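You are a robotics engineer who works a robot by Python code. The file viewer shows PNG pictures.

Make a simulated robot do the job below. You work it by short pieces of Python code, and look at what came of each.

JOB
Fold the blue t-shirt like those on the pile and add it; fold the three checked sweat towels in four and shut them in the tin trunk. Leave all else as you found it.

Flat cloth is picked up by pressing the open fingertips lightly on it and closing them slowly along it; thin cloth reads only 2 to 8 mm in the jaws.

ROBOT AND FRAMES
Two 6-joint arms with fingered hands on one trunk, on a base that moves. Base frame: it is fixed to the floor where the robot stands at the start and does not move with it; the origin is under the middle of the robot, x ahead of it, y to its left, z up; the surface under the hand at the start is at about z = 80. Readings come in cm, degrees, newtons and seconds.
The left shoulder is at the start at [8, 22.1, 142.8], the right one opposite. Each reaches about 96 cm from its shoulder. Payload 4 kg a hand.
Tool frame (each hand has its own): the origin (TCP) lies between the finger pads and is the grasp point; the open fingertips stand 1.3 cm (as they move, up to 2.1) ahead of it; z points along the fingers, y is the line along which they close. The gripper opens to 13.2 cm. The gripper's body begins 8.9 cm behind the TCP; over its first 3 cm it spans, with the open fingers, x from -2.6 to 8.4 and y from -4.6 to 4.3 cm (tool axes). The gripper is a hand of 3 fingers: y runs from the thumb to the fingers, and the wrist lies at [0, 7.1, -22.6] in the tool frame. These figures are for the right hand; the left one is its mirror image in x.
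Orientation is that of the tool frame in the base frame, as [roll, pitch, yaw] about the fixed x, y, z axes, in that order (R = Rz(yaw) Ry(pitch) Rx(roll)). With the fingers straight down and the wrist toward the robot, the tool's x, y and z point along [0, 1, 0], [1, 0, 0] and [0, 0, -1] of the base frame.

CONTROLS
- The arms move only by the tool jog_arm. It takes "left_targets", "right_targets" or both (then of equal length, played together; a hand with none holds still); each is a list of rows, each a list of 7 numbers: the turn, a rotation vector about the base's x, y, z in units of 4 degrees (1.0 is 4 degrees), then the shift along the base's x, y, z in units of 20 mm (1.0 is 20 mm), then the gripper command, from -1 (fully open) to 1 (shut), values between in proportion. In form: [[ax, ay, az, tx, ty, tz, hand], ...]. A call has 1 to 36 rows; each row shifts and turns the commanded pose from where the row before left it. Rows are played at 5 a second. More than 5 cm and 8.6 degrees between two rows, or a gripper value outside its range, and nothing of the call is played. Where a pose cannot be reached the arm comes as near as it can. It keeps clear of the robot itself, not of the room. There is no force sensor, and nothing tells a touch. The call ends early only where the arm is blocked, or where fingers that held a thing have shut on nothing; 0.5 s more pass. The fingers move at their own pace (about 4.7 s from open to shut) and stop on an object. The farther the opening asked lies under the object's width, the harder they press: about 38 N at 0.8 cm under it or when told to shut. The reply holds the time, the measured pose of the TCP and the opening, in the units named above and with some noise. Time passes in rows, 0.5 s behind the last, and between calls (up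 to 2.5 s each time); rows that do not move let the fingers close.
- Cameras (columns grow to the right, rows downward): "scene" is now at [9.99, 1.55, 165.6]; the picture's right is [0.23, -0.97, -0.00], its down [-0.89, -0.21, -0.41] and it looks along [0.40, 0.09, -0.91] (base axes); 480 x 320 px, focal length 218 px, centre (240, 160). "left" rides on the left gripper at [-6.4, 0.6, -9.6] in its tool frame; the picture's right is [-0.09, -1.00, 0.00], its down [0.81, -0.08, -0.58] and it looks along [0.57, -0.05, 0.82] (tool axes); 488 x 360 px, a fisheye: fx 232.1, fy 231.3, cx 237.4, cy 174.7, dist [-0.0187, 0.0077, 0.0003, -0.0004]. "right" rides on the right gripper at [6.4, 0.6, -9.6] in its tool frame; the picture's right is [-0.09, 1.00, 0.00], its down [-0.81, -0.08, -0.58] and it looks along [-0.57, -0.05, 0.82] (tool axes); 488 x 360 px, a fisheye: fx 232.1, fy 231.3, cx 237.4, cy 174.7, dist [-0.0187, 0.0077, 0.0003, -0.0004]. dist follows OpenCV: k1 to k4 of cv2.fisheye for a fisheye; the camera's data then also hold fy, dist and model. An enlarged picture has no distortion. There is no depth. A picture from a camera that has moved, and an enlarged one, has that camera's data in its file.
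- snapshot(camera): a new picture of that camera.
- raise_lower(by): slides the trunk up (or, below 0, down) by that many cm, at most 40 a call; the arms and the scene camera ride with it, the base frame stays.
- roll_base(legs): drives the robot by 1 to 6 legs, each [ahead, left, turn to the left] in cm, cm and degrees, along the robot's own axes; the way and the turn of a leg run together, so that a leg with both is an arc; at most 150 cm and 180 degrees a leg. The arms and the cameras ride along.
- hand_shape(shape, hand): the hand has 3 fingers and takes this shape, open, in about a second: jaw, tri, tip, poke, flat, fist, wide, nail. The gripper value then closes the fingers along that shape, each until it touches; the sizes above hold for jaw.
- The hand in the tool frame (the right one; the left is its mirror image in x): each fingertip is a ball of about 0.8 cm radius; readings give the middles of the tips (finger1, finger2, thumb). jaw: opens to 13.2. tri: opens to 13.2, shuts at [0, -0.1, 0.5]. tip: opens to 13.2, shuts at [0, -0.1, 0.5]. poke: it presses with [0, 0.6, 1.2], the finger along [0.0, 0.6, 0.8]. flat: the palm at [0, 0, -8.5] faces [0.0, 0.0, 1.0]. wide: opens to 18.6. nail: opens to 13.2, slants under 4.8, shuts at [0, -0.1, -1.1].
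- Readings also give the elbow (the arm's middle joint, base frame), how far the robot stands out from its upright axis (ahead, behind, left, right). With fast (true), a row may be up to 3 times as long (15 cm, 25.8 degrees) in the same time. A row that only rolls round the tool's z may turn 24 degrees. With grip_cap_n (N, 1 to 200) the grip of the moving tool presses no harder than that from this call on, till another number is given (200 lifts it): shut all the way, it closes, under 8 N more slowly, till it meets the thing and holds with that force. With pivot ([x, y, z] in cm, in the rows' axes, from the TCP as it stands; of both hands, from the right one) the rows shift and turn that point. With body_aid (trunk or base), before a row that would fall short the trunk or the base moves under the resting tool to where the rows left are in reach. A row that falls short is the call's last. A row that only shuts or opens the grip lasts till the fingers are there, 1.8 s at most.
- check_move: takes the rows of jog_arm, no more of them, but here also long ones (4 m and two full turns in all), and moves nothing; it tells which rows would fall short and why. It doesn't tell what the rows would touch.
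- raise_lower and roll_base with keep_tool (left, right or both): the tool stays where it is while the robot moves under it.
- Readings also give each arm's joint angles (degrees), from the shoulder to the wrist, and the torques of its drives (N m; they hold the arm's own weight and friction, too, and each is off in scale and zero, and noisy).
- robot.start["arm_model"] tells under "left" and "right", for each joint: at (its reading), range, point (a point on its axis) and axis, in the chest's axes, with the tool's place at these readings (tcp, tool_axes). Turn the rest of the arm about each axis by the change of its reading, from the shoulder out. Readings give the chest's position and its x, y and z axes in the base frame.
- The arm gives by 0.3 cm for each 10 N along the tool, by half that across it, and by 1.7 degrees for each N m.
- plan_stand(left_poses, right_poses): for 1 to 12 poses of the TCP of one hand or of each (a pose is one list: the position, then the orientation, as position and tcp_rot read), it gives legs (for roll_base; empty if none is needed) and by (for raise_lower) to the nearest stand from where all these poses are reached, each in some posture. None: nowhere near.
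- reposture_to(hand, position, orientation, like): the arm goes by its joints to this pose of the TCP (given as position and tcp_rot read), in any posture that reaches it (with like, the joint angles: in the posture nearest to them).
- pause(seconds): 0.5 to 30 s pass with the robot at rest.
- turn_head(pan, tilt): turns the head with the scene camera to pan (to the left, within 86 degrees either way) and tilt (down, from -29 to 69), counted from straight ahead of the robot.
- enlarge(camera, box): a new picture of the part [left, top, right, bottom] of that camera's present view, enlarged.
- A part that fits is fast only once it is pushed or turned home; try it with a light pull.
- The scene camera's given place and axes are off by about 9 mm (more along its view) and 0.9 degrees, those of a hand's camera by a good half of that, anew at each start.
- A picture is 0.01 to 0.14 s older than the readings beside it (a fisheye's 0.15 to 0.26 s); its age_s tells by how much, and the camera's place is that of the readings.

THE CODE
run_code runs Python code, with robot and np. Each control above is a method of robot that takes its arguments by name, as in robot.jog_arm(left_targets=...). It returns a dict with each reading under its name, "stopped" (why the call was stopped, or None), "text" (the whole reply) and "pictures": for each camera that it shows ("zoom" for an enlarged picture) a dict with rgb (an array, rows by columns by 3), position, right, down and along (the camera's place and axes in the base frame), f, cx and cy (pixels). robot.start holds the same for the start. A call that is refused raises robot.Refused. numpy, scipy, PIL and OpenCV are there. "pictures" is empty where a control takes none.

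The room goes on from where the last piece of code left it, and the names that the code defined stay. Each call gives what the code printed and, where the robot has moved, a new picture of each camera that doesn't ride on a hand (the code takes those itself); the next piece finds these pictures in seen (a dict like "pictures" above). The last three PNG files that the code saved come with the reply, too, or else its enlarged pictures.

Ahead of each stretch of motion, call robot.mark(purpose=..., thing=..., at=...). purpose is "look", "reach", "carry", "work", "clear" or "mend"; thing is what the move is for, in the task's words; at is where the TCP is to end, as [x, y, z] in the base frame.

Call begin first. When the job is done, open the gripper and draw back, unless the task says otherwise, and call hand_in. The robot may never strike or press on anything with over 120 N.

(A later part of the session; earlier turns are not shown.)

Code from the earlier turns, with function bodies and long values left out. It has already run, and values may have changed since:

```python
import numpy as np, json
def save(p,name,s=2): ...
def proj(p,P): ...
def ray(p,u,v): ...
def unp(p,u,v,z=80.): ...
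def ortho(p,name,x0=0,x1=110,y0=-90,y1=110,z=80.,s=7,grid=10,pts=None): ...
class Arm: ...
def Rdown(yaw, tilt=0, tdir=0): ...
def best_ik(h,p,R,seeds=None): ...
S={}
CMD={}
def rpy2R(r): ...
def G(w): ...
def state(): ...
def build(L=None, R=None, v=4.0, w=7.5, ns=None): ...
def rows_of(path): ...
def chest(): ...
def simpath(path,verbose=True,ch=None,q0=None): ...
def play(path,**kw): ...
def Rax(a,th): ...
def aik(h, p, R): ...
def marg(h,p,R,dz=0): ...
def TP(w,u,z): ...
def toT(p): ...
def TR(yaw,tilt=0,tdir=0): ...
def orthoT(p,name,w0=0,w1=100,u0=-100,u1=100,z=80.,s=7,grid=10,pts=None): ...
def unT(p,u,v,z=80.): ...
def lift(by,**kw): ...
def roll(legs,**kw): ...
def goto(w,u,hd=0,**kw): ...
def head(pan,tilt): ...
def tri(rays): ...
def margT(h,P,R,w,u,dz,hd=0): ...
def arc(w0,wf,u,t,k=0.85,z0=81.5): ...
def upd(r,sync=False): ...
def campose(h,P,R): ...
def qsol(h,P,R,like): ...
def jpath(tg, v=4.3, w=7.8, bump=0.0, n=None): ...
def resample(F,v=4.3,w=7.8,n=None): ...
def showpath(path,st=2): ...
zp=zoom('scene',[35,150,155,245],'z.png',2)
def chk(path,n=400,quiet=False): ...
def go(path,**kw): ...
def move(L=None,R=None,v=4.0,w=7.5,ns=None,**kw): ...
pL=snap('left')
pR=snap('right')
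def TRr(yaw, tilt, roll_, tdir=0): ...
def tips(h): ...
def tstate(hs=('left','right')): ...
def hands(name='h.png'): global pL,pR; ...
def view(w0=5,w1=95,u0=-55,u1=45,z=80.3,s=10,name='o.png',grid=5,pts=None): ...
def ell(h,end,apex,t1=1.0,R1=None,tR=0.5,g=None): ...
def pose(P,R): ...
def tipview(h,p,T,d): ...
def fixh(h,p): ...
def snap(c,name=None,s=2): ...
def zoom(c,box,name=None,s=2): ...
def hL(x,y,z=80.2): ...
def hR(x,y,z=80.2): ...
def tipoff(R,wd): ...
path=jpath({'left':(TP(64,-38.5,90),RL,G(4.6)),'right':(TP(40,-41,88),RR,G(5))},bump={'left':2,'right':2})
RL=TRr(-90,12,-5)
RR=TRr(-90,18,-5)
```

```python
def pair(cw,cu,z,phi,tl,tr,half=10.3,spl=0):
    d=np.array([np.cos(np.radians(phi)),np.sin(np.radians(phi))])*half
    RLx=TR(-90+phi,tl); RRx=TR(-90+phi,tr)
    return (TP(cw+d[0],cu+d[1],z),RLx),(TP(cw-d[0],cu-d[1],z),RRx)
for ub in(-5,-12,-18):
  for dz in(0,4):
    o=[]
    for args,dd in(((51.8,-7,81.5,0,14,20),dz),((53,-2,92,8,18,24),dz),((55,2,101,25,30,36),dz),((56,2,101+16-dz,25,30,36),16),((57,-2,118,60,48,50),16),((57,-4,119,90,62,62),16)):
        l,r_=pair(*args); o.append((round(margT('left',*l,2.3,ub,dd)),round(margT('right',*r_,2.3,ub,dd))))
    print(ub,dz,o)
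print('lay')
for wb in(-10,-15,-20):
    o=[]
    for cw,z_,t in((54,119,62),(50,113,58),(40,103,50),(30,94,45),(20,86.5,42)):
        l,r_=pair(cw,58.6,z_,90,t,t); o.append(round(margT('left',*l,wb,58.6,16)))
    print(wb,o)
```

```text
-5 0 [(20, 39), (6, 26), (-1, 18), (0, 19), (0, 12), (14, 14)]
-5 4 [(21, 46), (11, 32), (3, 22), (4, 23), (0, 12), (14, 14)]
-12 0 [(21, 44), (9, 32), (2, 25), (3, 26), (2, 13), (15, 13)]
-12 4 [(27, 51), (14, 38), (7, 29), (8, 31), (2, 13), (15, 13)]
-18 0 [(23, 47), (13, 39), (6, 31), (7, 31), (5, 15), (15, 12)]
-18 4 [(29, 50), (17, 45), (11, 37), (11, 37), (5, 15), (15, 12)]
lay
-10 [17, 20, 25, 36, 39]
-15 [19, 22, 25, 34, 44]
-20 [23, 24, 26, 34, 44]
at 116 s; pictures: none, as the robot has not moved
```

```python
goto(2.3,-16)
RL=TRr(-90,14,-5); RR=TRr(-90,20,-5)
path=jpath({'left':(TP(62,-7,86),RL,G(5)),'right':(TP(41.5,-7,86),RR,G(5))},bump={'left':2,'right':1})
showpath(path); simpath(path)
if chk(path): play(path); tstate(); hands()
```

```text
base T [  2.1 -15.8   0. ] -0.1
left [[62, 4, 90], [63, 4, 90], [65, 4, 90], [66, 3, 90], [67, 2, 90], [67, 0, 90], [67, -1, 89], [67, -3, 89], [67, -4, 88], [66, -6, 87], [65, -6, 87], [63, -7, 86], [62, -7, 86]]
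right [[42, 3, 90], [42, 2, 90], [42, 1, 89], [42, 0, 89], [42, -1, 89], [42, -1, 89], [42, -2, 88], [42, -3, 88], [42, -4, 88], [42, -5, 87], [42, -5, 87], [42, -6, 86], [41, -7, 86]]
left rows 25 maxerr 0.00 bad [] qmin [-26.  12.   0.  63. -46. -96. -60.] qmax [  5.  22.   0.  86.  38. -89.  75.] end [-26.  22.   0.  63. -46. -95. -60.] step 6
right rows 25 maxerr 0.01 bad [] qmin [-52.  -9.   0.  93.  16. -59. 117.] qmax [-43.   6.   0. 101.  27. -50. 133.] end [-43.  -9.   0. 101.  27. -50. 117.] step 1
every row is in reach
left T [62.05 -7.32 86.09] cmd-meas [-0.05  0.32 -0.09] w 4.9 tipz [84.16 84.75 85.27] tq [0.77, 21.41, -0.46, 6.85, -0.52, -0.06, 0.02]
right T [41.48 -7.39 86.04] cmd-meas [ 0.02  0.39 -0.04] w 4.9 tipz [84.93 84.05 85.19] tq [-0.62, 10.87, -0.36, 9.85, 0.28, 0.16, -0.11]
at 124 s; pictures: scene, h.png
```

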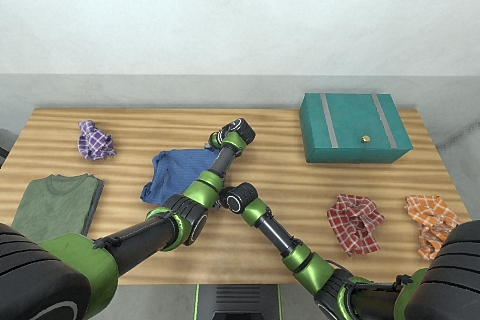

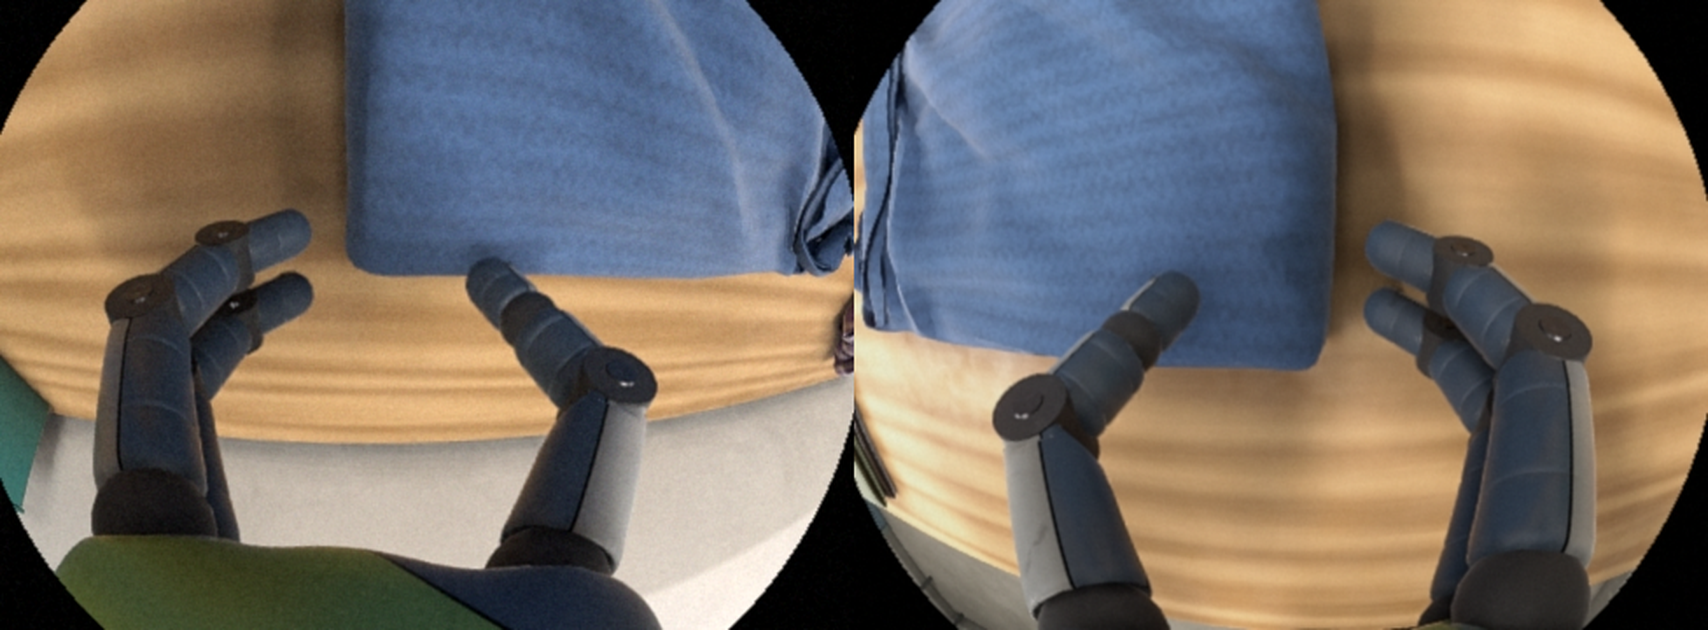

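```python
def sync(hs=('left','right')):
    for h in hs: CMD[h][0]=np.array(S[h+'_position'],float); CMD[h][1]=rpy2R(S[h+'_tcp_rot'])
sync()
eL=hL(347,200,81); sL=hL(450,275,81.3); eR=hR(1334,260,81); sR=hR(1250,368,81); print(eL,sL,eR,sR)
uL=eL[1]-0.9+3.25; uR=eR[1]-0.9+3.25
assert abs(uL+7)<2.5 and abs(uR+7)<2.5
wL=min(sL[0]-3.3,62.8); wR=max(sR[0]+3.3,41)
move([(TP(wL,uL,82.8),RL,None),(TP(wL,uL,81.6),None,None)],[(TP(wR,uR,82.8),RR,None),(TP(wR,uR,81.65),None,None)],v=[1.6,0.6]); tstate()
move([(None,None,1.0),(None,None,1.0)],[(None,None,1.0),(None,None,1.0)],ns=[10,2]); tstate()
robot.mark(purpose='carry',thing='blue t-shirt',at=TP(20,68.9,86.5).tolist())
move([(TP(wL,uL+1,87),TR(-90,15),None)],[(TP(wR,uR+1,87),TR(-90,20),None)],v=2); tstate(); hands()
```

```text
[62.5 -8.9 81. ] [66.6 -4.  81.3] [41.6 -9.  81. ] [36.9 -5.  81. ]
left T [62.73 -6.59 81.93] cmd-meas [ 0.07  0.04 -0.33] w 4.94 tipz [80.22 80.6  81.1 ] tq [0.2, 17.23, -0.99, 3.6, 0.19, 0.15, -0.07]
right T [41.02 -6.68 82.1 ] cmd-meas [-0.02  0.03 -0.45] w 4.98 tipz [81.02 80.15 81.23] tq [-1.19, 6.98, 0.04, 4.12, 0.51, -0.23, 0.22]
left T [62.75 -6.48 81.7 ] cmd-meas [ 0.05 -0.07 -0.1 ] w 1.6 tipz [80.25 80.8  80.95] tq [0.08, 20.74, -1.09, 6.0, -0.1, 0.07, -0.09]
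right T [40.99 -6.64 81.79] cmd-meas [ 0.01 -0.01 -0.14] w 1.63 tipz [81.02 80.26 81.02] tq [-0.51, 8.73, -0.28, 7.55, 0.18, 0.02, -0.11]
right hand would fall short: row 2, 3 (row 2: the arm would meet the other arm; short by 0.3 cm and 0.0 degrees; the last pose is in reach with the trunk moved by 5.0 cm; with body_aid the robot looks for a place from which the rows are in reach)
left rows 3 maxerr 0.00 bad [] qmin [-24.  20.   0.  58. -45. -93. -64.] qmax [-22.  23.   0.  70. -42. -89. -58.] end [-22.  20.   0.  70. -42. -93. -64.] step 6
right rows 3 maxerr 0.00 bad [] qmin [-48.  -7.   0.  95.  17. -54. 119.] qmax [-45.  -6.   0. 100.  24. -46. 125.] end [-48.  -6.   0. 100.  17. -54. 125.] step 4
Traceback (most recent call last):
  File "code52", line 11, in <module>
    move([(TP(wL,uL+1,87),TR(-90,15),None)],[(TP(wR,uR+1,87),TR(-90,20),None)],v=2); tstate(); hands()
    ~~~~^^^^^^^^^^^^^^^^^^^^^^^^^^^^^^^^^^^^^^^^^^^^^^^^^^^^^^^^^^^^^^^^^^^^^^^^^^^
  File "code15", line 14, in move
    def move(L=None,R=None,v=4.0,w=7.5,ns=None,**kw): return go(build(L,R,v,w,ns),**kw)
                                                             ~~^^^^^^^^^^^^^^^^^^^^^^^^
  File "code15", line 12, in go
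    simpath(path); raise RuntimeError('not in reach; nothing moved')
                   ^^^^^^^^^^^^^^^^^^^^^^^^^^^^^^^^^^^^^^^^^^^^^^^^^
RuntimeError: not in reach; nothing moved
at 131 s; pictures: scene
```

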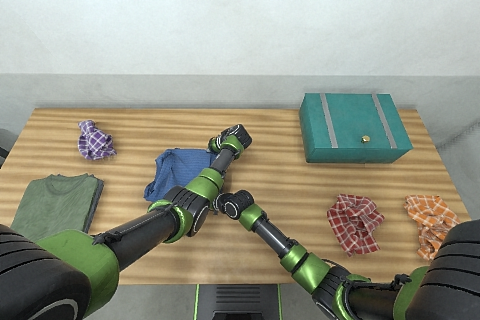

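```python
HALF=(wL-wR)/2; CW=(wL+wR)/2; print(HALF,CW)
def pairw(cw,cu,z,phi,tl,tr,rl=-5,rr=-5,half=None):
    half=half or HALF
    d=np.array([np.cos(np.radians(phi)),np.sin(np.radians(phi))])*half
    return (TP(cw+d[0],cu+d[1],z),TRr(-90+phi,tl,rl),None),(TP(cw-d[0],cu-d[1],z),TRr(-90+phi,tr,rr),None)
for rr in(-5,-10,-16):
    W=[pairw(CW,-5,86,5,15,20,-3,rr),pairw(CW+1,-2,93,14,20,24,0,rr),pairw(CW+3,1,102,28,32,35,0,rr)]
    path=build([a for a,b in W],[b for a,b in W],v=2.4); print(rr); simpath(path); chk(path)
```

```text
10.899999999999999 51.9
-5
left rows 12 maxerr 0.00 bad [] qmin [ -23.   15.    0.   56.  -45. -106.  -62.] qmax [ -8.  24.   0. 101. -37. -90. -56.] end [  -8.   15.    0.  101.  -37. -106.  -58.] step 5
right rows 12 maxerr 0.00 bad [] qmin [-45.  -8.   0.  95.  19. -82. 101.] qmax [-44.   2.   0. 117.  28. -46. 114.] end [-45.   2.   0. 117.  19. -82. 101.] step 3
right hand would fall short: row 6, 7, 12 (row 6: the arm would meet the other arm; short by 0.5 cm and 1.0 degrees; the last pose is in reach with the trunk moved by -10.0 cm; with body_aid the robot looks for a place from which the rows are in reach)
-10
left rows 12 maxerr 0.00 bad [] qmin [ -23.   15.    0.   56.  -45. -106.  -62.] qmax [ -8.  24.   0. 101. -37. -90. -56.] end [  -8.   15.    0.  101.  -37. -106.  -58.] step 5
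right rows 12 maxerr 0.00 bad [] qmin [-43.  -9.   0.  95.  25. -80. 100.] qmax [-42.   0.   0. 117.  34. -45. 112.] end [-43.   0.   0. 117.  25. -80. 100.] step 3
right hand would fall short: row 10 (row 10: the arm would meet the other arm; short by 1.3 cm and 2.0 degrees; the last pose is in reach with the trunk moved by -10.0 cm; with body_aid the robot looks for a place from which the rows are in reach)
-16
left rows 12 maxerr 0.00 bad [] qmin [ -23.   15.    0.   56.  -45. -106.  -62.] qmax [ -8.  24.   0. 101. -37. -90. -56.] end [  -8.   15.    0.  101.  -37. -106.  -58.] step 5
right rows 12 maxerr 0.00 bad [] qmin [-42. -10.   0.  95.  31. -77.  99.] qmax [-39.  -1.   0. 117.  44. -44. 109.] end [-40.  -1.   0. 117.  31. -77.  99.] step 5
every row is in reach
at 131 s; pictures: scene
```

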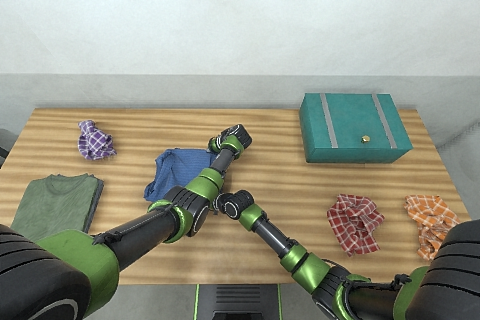

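```python
def side(cw,cu,z,t,spl=8,half=None,yaw=0):
    half=half or HALF; d=np.array([-np.sin(np.radians(yaw)),np.cos(np.radians(yaw))])*half
    RLx=TR(yaw,t,yaw)@Rax([0,1,0],np.radians(-spl)); RRx=TR(yaw,t,yaw)@Rax([0,1,0],np.radians(spl))
    return (TP(cw+d[0],cu+d[1],z),RLx,None),(TP(cw-d[0],cu-d[1],z),RRx,None)
print(toT(side(50,0,100,60)[0][1][:,2]).round(2))
W1=[pairw(CW,-5,86,5,15,20,-3,-16),pairw(CW+1,-2,93,14,20,24,0,-16),pairw(CW+3,1,102,28,32,35,0,-16)]
def W2f(dz): return [pairw(57,-2,105+dz,58,48,50,0,-10),side(60,-7,107+dz,64)]
W3=[side(w_+16.1,-15.8,z_-12,t) for w_,z_,t in((54,119,64),(50,113,60),(40,103,52),(30,94,46),(20,86.5,42))]
W=W1+W2f(0)+W3
path=build([a for a,b in W],[b for a,b in W],v=4,w=8); simpath(path); chk(path)
```

```text
[ 0.86 -0.14 -0.5 ]
left rows 37 maxerr 0.00 bad [] qmin [ -25.  -25.    0.   59.  -45. -109.  -62.] qmax [  2.  23.   0. 124.   7. -66.  18.] end [-25. -25.   0.  95.   5. -66.  18.] step 7
right rows 37 maxerr 0.00 bad [] qmin [ -42.  -25.    0.   95.   -5. -102.    5.] qmax [-11.  12.   0. 120.  44. -45. 107.] end [-27. -25.   0.  95.   5. -66.  20.] step 8
every row is in reach
at 131 s; pictures: scene
```

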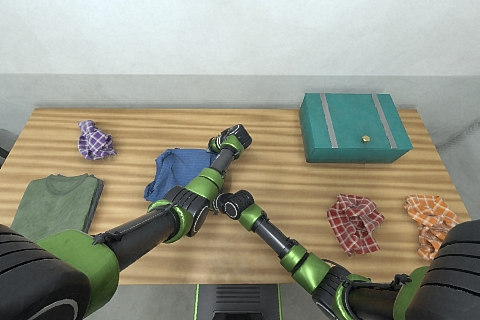

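```python
move([a for a,b in W1],[b for a,b in W1],v=2.4); tstate()
if min(S['left_gripper_width'],S['right_gripper_width'])>0.5:
    lift(12); tstate(); print(S['trunk travel left (down, up)'])
hands()
```

```text
left T [ 64.47   6.23 101.95] cmd-meas [ 0.05 -0.12  0.05] w 1.33 tipz [100.52 101.64 100.85] tq [0.27, 19.45, -0.83, 7.37, -0.45, 0.44, 0.34]
right T [ 45.31  -4.07 102.03] cmd-meas [-0.03 -0.05 -0.03] w 1.22 tipz [101.54 100.35 101.06] tq [-0.17, 14.26, 0.19, 8.57, 0.58, 0.15, -0.43]
left T [ 64.46   6.26 113.82] cmd-meas [0. 0. 0.] w 1.33 tipz [112.39 113.5  112.72] tq [-0.45, 19.94, -0.54, 7.45, -0.54, 0.37, 0.17]
right T [ 45.29  -4.02 113.89] cmd-meas [0. 0. 0.] w 1.22 tipz [113.4  112.21 112.92] tq [-0.25, 13.34, -0.65, 10.0, 0.48, 0.21, -0.27]
[-84.0, 0.0]
at 137 s; pictures: scene, h.png
```

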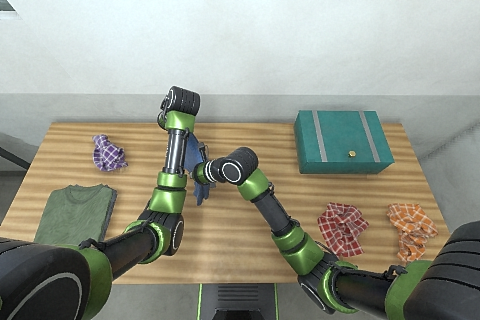

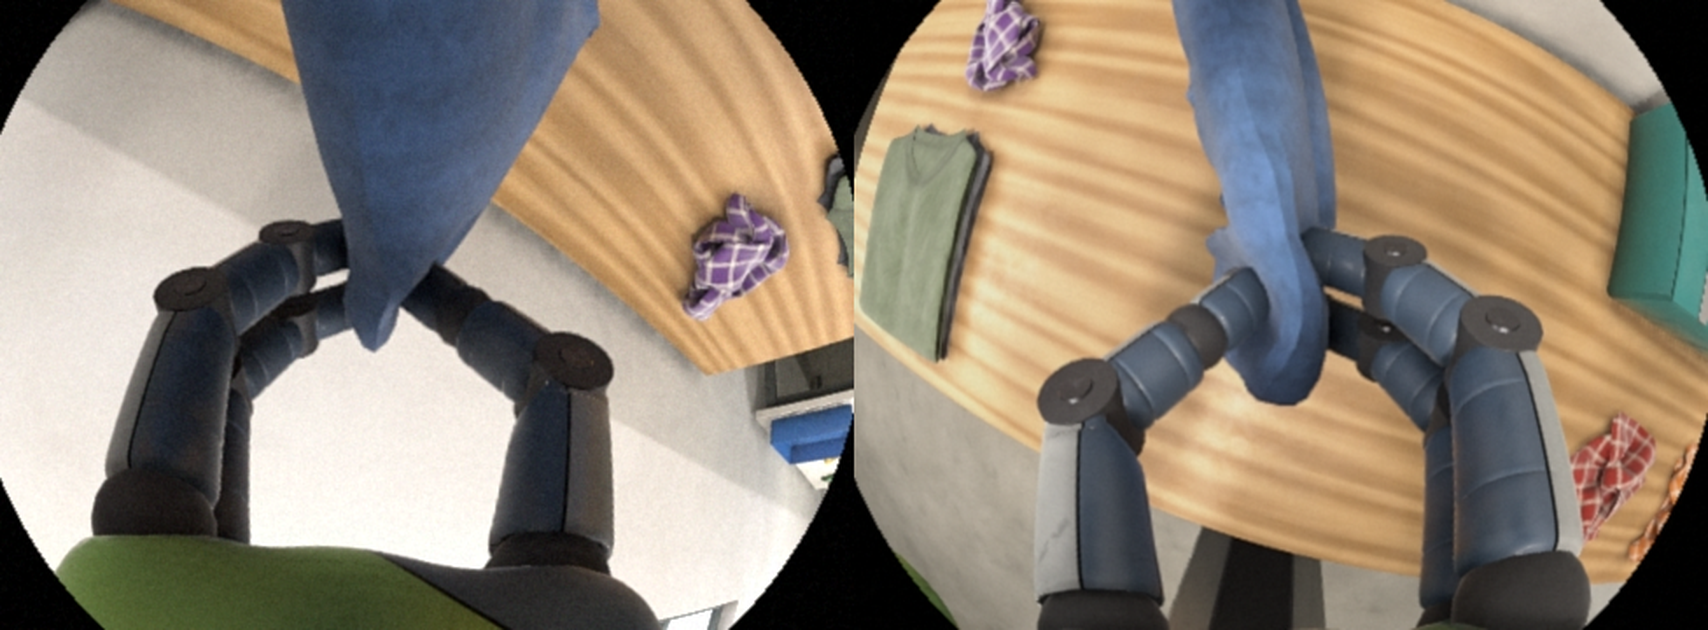

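```python
W=[pairw(59,-4,117,58,48,50,0,-10),side(65.5,-15.8,120.5,66)]
move([a for a,b in W],[b for a,b in W],v=2.6,w=6); tstate()
goto(-12,58.4); tstate()
zoom('scene',[160,80,320,240],'z.png',3); hands()
```

```text
left T [ 65.53  -5.   120.65] cmd-meas [-0.03  0.1  -0.15] w 1.18 tipz [120.81 120.63 119.07] tq [0.56, 15.54, -0.21, 6.99, 0.13, 0.73, -0.08]
right T [ 65.48 -26.82 120.62] cmd-meas [ 0.02  0.12 -0.12] w 1.22 tipz [120.75 120.68 118.85] tq [-0.26, 16.39, -0.47, 9.3, -0.26, 0.35, -0.15]
base T [-12.2  57.5   0. ] 1.0
left T [ 50.69  69.2  120.59] cmd-meas [0. 0. 0.] w 1.18 tipz [120.75 120.57 119.01] tq [-0.08, 14.14, -0.8, 8.69, -0.02, 0.61, 0.12]
right T [ 50.9   47.37 120.56] cmd-meas [0. 0. 0.] w 1.22 tipz [120.69 120.62 118.79] tq [-0.35, 15.91, -0.31, 9.61, -0.06, 0.33, -0.13]
at 147 s; pictures: scene, z.png, h.png
```

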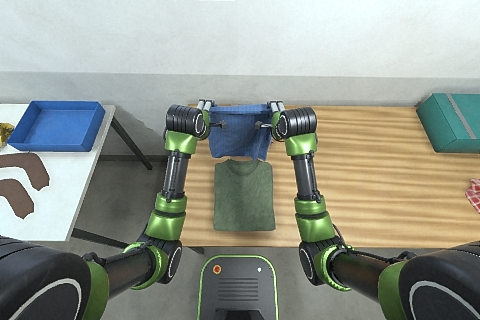

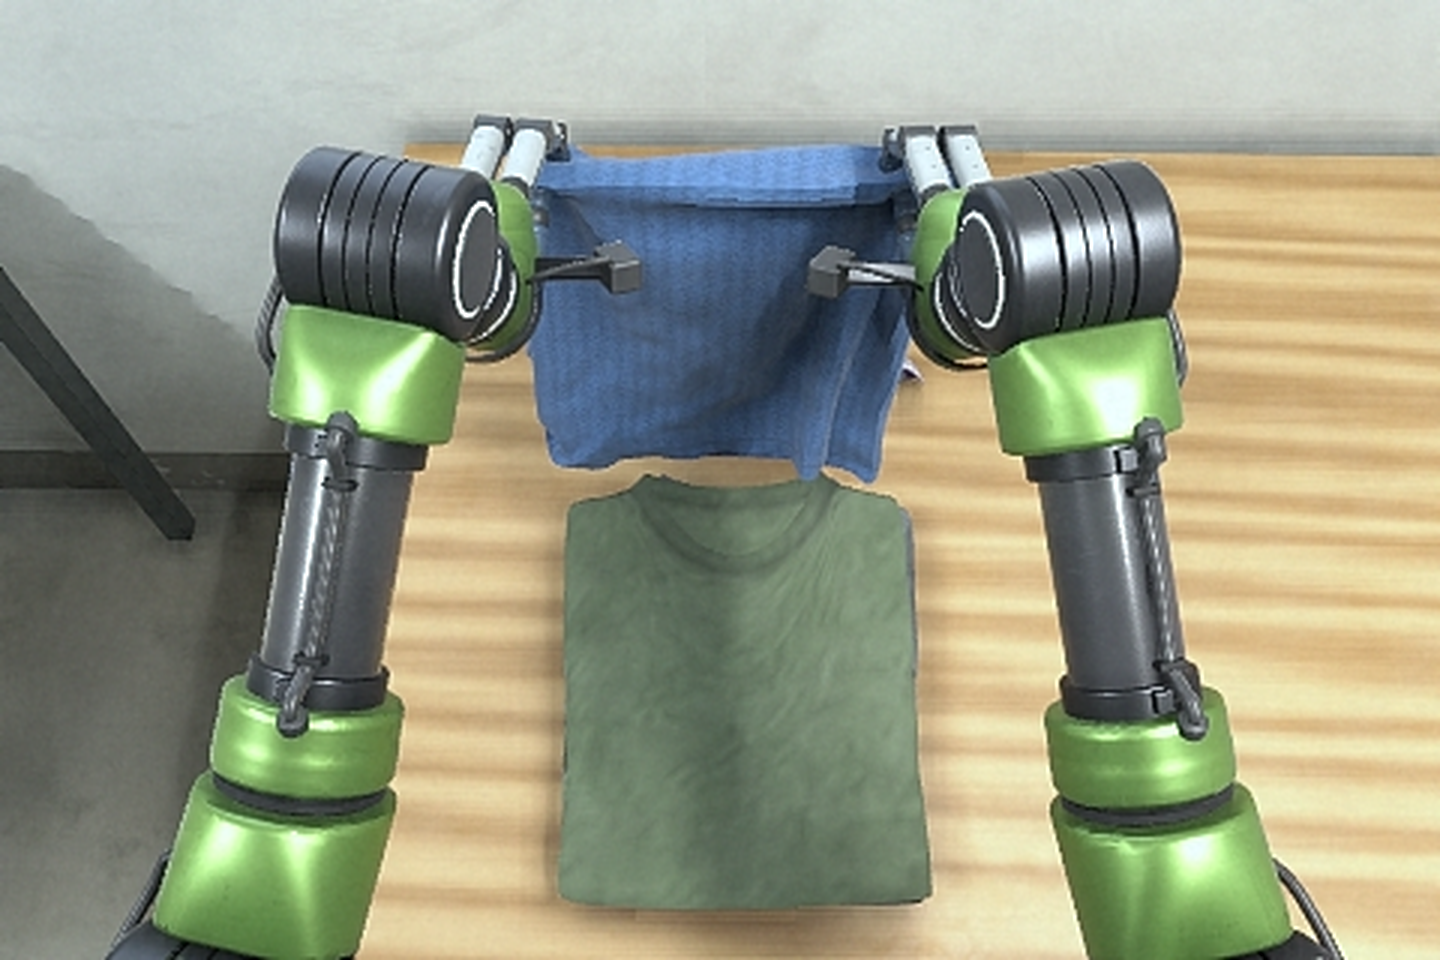

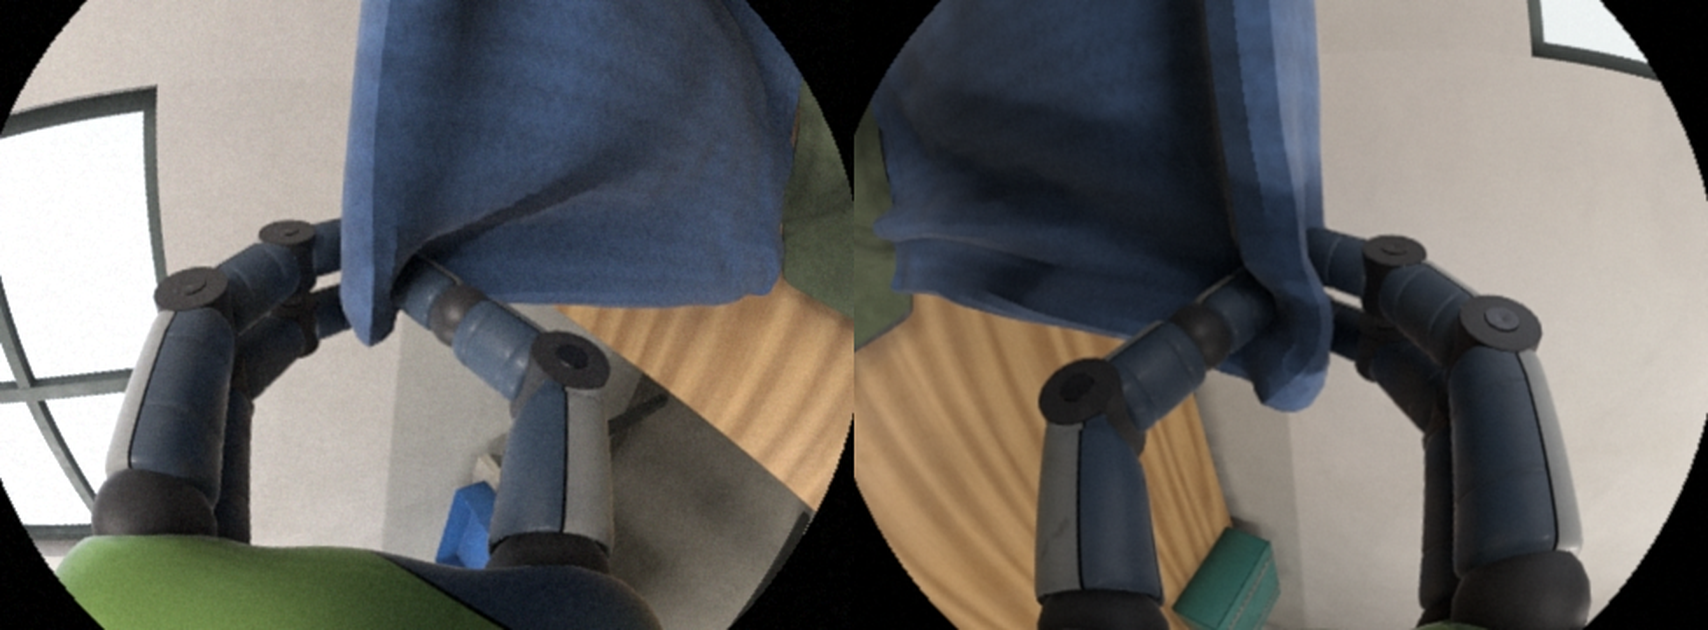

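```python
zs=zoom('scene',[160,80,320,240]); k=1440/zs['rgb'].shape[1]; print(zs['rgb'].shape)
def sz(x,y): return (zs,x/k,y/k)
for a,b in(((553,462),(pL,772/1.75,292/1.75)),((808,478),(pR,(875-854)/1.75,228/1.75)),((872,482),(pR,(893-854)/1.75,283/1.75))):
    X,e=tri([sz(*a),b]); print(toT(X).round(1),e)
for x,y in((570,505),(900,503),(560,897),(930,897),(650,476),(825,476)): print(unT(*sz(x,y),83.3).round(1))
# pile height from two stands
X,e=tri([sz(650,476),(zp,413/2,85/2)]); print(toT(X).round(1),e)
X,e=tri([sz(825,476),(zp,627/2,76/2)]); print(toT(X).round(1),e)
```

```text
(320, 480, 3)
[45.8 70.7 94. ] [0.41, 0.41]
[46.4 51.7 91.2] [0.26, 0.26]
[46.7 46.8 89.8] [0.52, 0.52]
[47.6 71.  83.3]
[48.3 43.2 83.3]
[15.7 69.5 83.3]
[16.1 42.6 83.3]
[50.5 64.4 83.3]
[50.7 49.5 83.3]
[50.2 64.3 84.6] [0.37, 0.37]
[50.7 49.6 84.6] [0.57, 0.57]
at 149 s; pictures: 243_zoom.png
```

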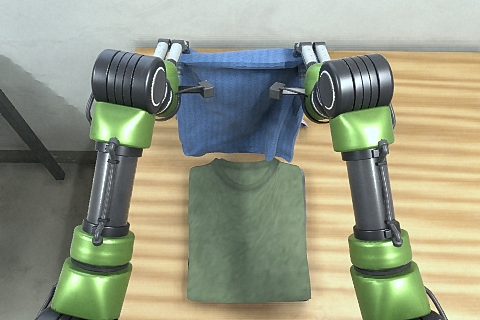

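```python
W=[side(55,57.6,117.5,66,yaw=1.5),side(49,57.4,113.3,61,yaw=1.5),side(42.5,57.2,109,56,yaw=1.5),side(33,57,100,50,yaw=1.5)]
move([a for a,b in W],[b for a,b in W],v=2.0,w=6); tstate()
zoom('scene',[180,110,300,240],'z.png',2); hands()
```

```text
left T [ 32.64  68.11 100.06] cmd-meas [ 0.07 -0.22 -0.06] w 1.06 tipz [99.99 99.74 98.59] tq [0.47, 3.9, 0.24, 7.59, 0.17, 0.34, -0.01]
right T [ 33.16  46.33 100.05] cmd-meas [ 0.13 -0.22 -0.05] w 1.22 tipz [99.96 99.85 98.36] tq [-0.1, 4.88, -0.66, 10.29, 0.1, 0.08, -0.15]
at 154 s; pictures: scene, z.png, h.png
```

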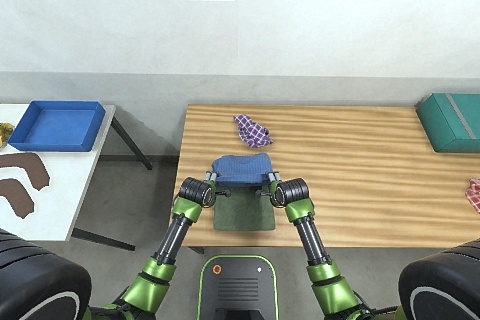

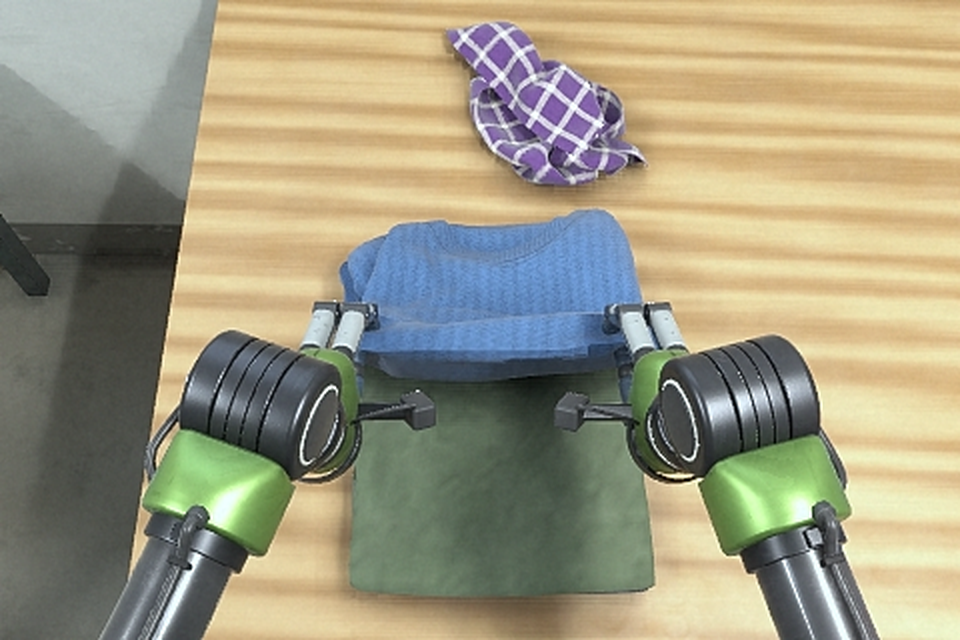

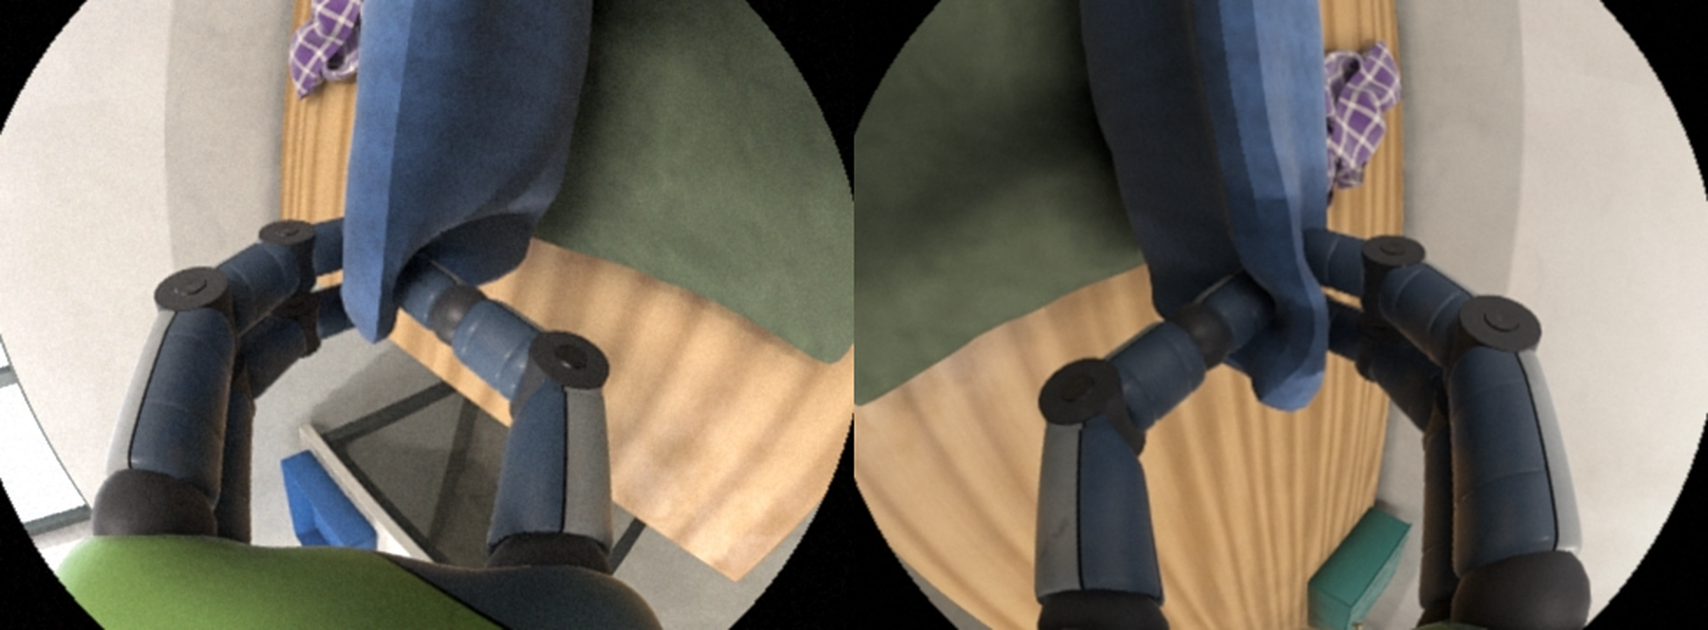

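```python
W=[side(24.5,56.5,92.8,46,spl=6,yaw=1.5),side(19.5,56.2,88.8,48,spl=4,yaw=1.5),side(18,56.1,87.6,50,spl=3,yaw=1.5)]
move([a for a,b in W],[b for a,b in W],v=1.8,w=6); tstate()
zz=view(w0=5,w1=65,u0=25,u1=90,z=85.5,s=14); hands()
```

```text
left T [17.63 67.15 87.61] cmd-meas [ 0.08 -0.15 -0.01] w 1.06 tipz [87.48 87.23 86.14] tq [-0.17, -2.4, -0.66, 5.69, 0.03, 0.28, -0.02]
right T [18.23 45.41 87.6 ] cmd-meas [ 0.05 -0.2  -0.  ] w 1.22 tipz [87.44 87.46 85.91] tq [-0.32, -1.59, 0.06, 6.91, 0.0, -0.12, -0.21]
at 160 s; pictures: scene, o.png, h.png
```

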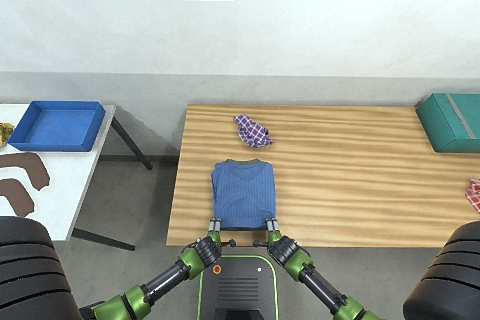

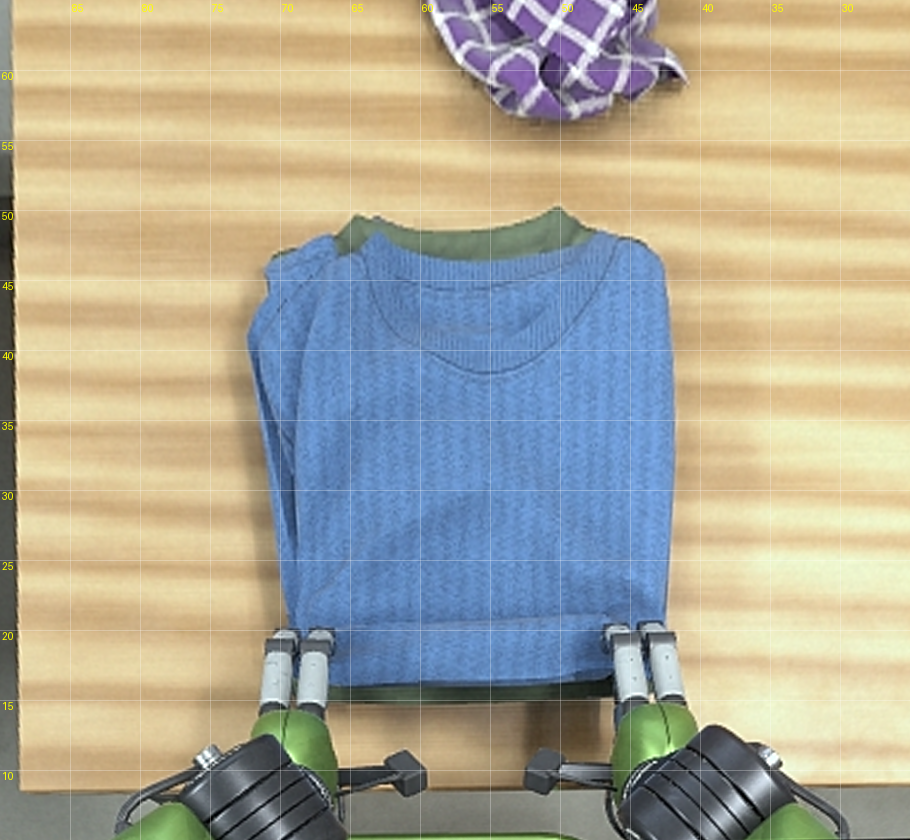

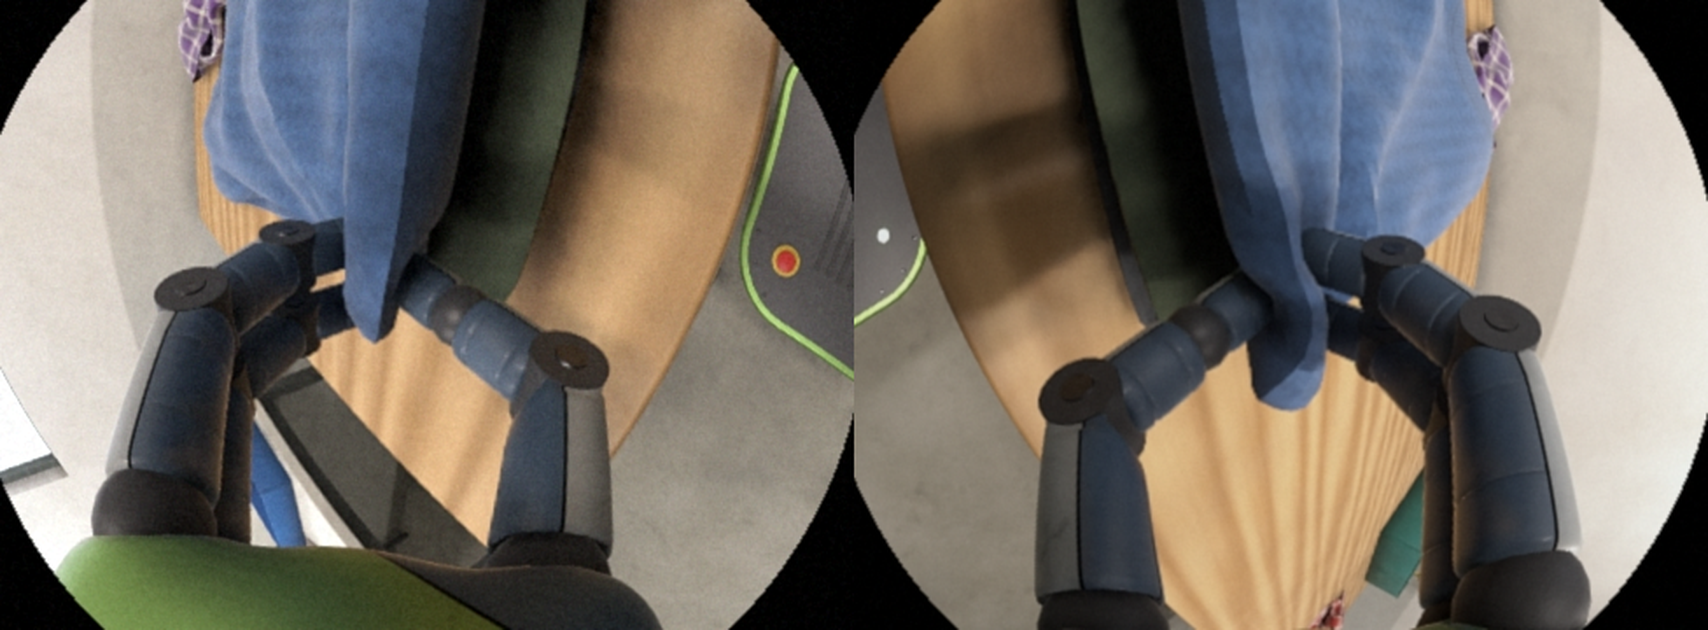

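```python
robot.mark(purpose='clear',thing='blue t-shirt',at=TP(13,67,92).tolist())
a,b=side(17.8,56.1,87.4,52,spl=3,yaw=1.5); c,d=side(13,56.1,88.2,50,spl=3,yaw=1.5); e,f=side(14,56.1,95,44,spl=3,half=12.5)
move([(a[0],a[1],G(3.4)),(c[0],c[1],G(4.5)),(e[0],e[1],None)],[(b[0],b[1],G(3.4)),(d[0],d[1],G(4.5)),(f[0],f[1],None)],v=[1,1.5,3],ns=[5,0,0]); tstate()
zz=view(w0=5,w1=95,u0=15,u1=95,z=85.5,s=10); hands(); zoom('scene',[190,105,290,240],'z.png',3);
```

```text
left T [13.89 68.83 95.02] cmd-meas [ 0.11 -0.23 -0.02] w 4.48 tipz [96.02 95.91 91.7 ] tq [-0.26, -5.32, -0.27, 7.58, -0.01, 0.19, -0.05]
right T [13.87 43.81 94.97] cmd-meas [ 0.13 -0.21  0.03] w 4.41 tipz [95.85 95.93 91.67] tq [-0.88, -6.15, -0.08, 9.01, -0.18, -0.07, -0.13]
at 163 s; pictures: scene, o.png, h.png, z.png
```

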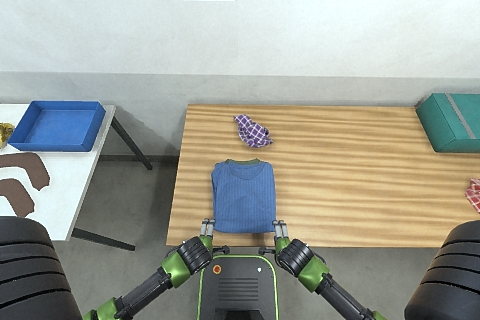

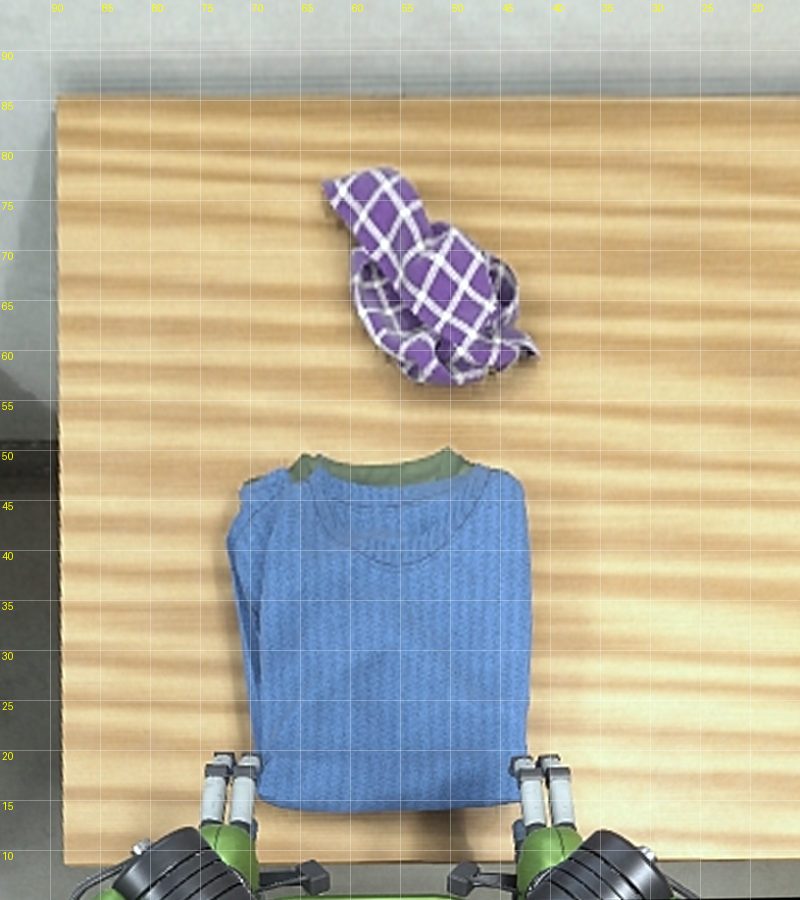

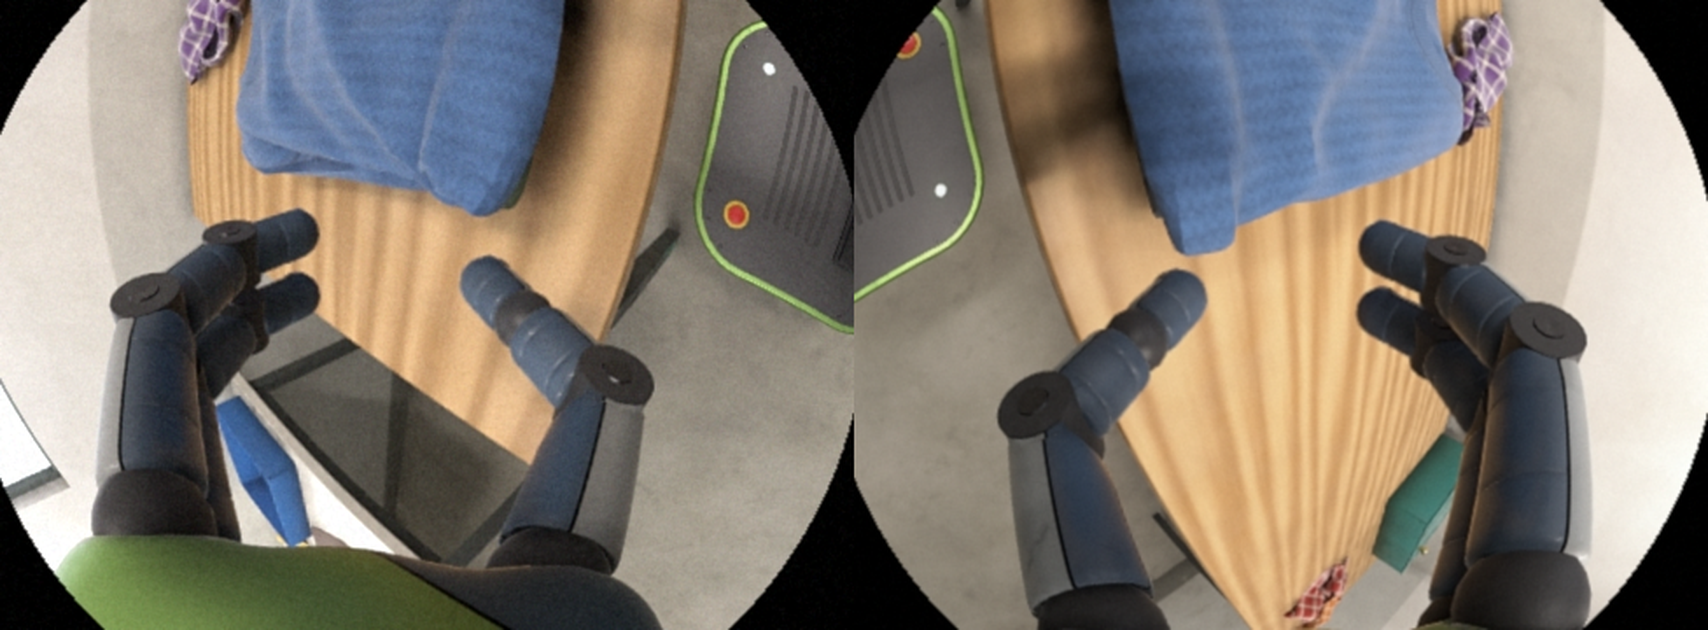

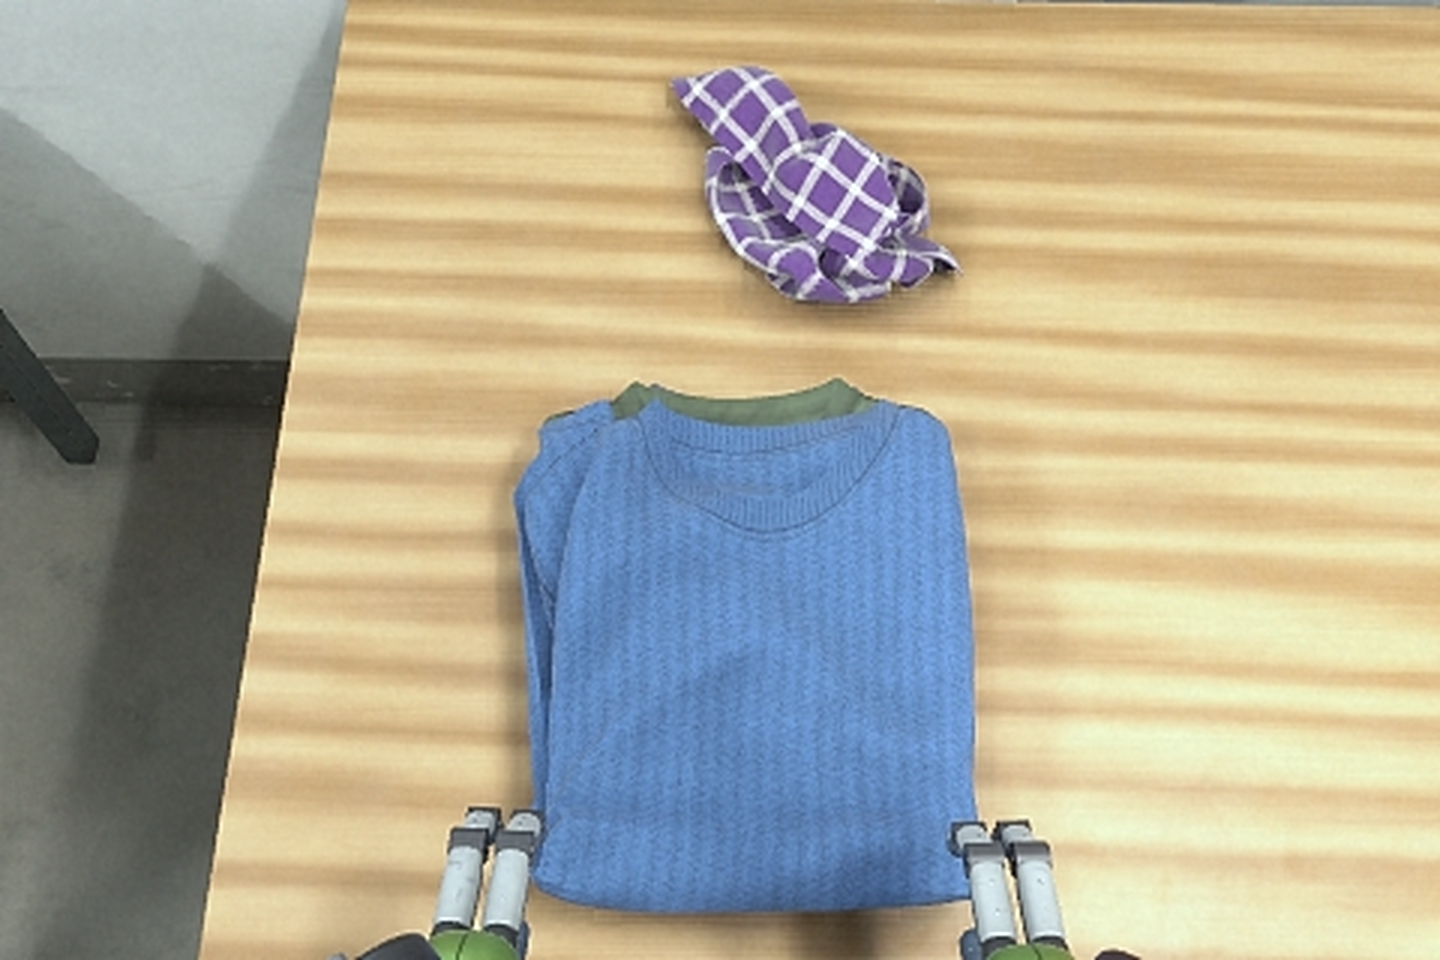

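```python
zq=zoom('scene',[225,110,283,150],'z.png',3)
orthoT(zq,'o.png',w0=55,w1=90,u0=35,u1=72,z=81,s=25,grid=5);
```

```text
at 163 s; pictures: z.png, o.png
```

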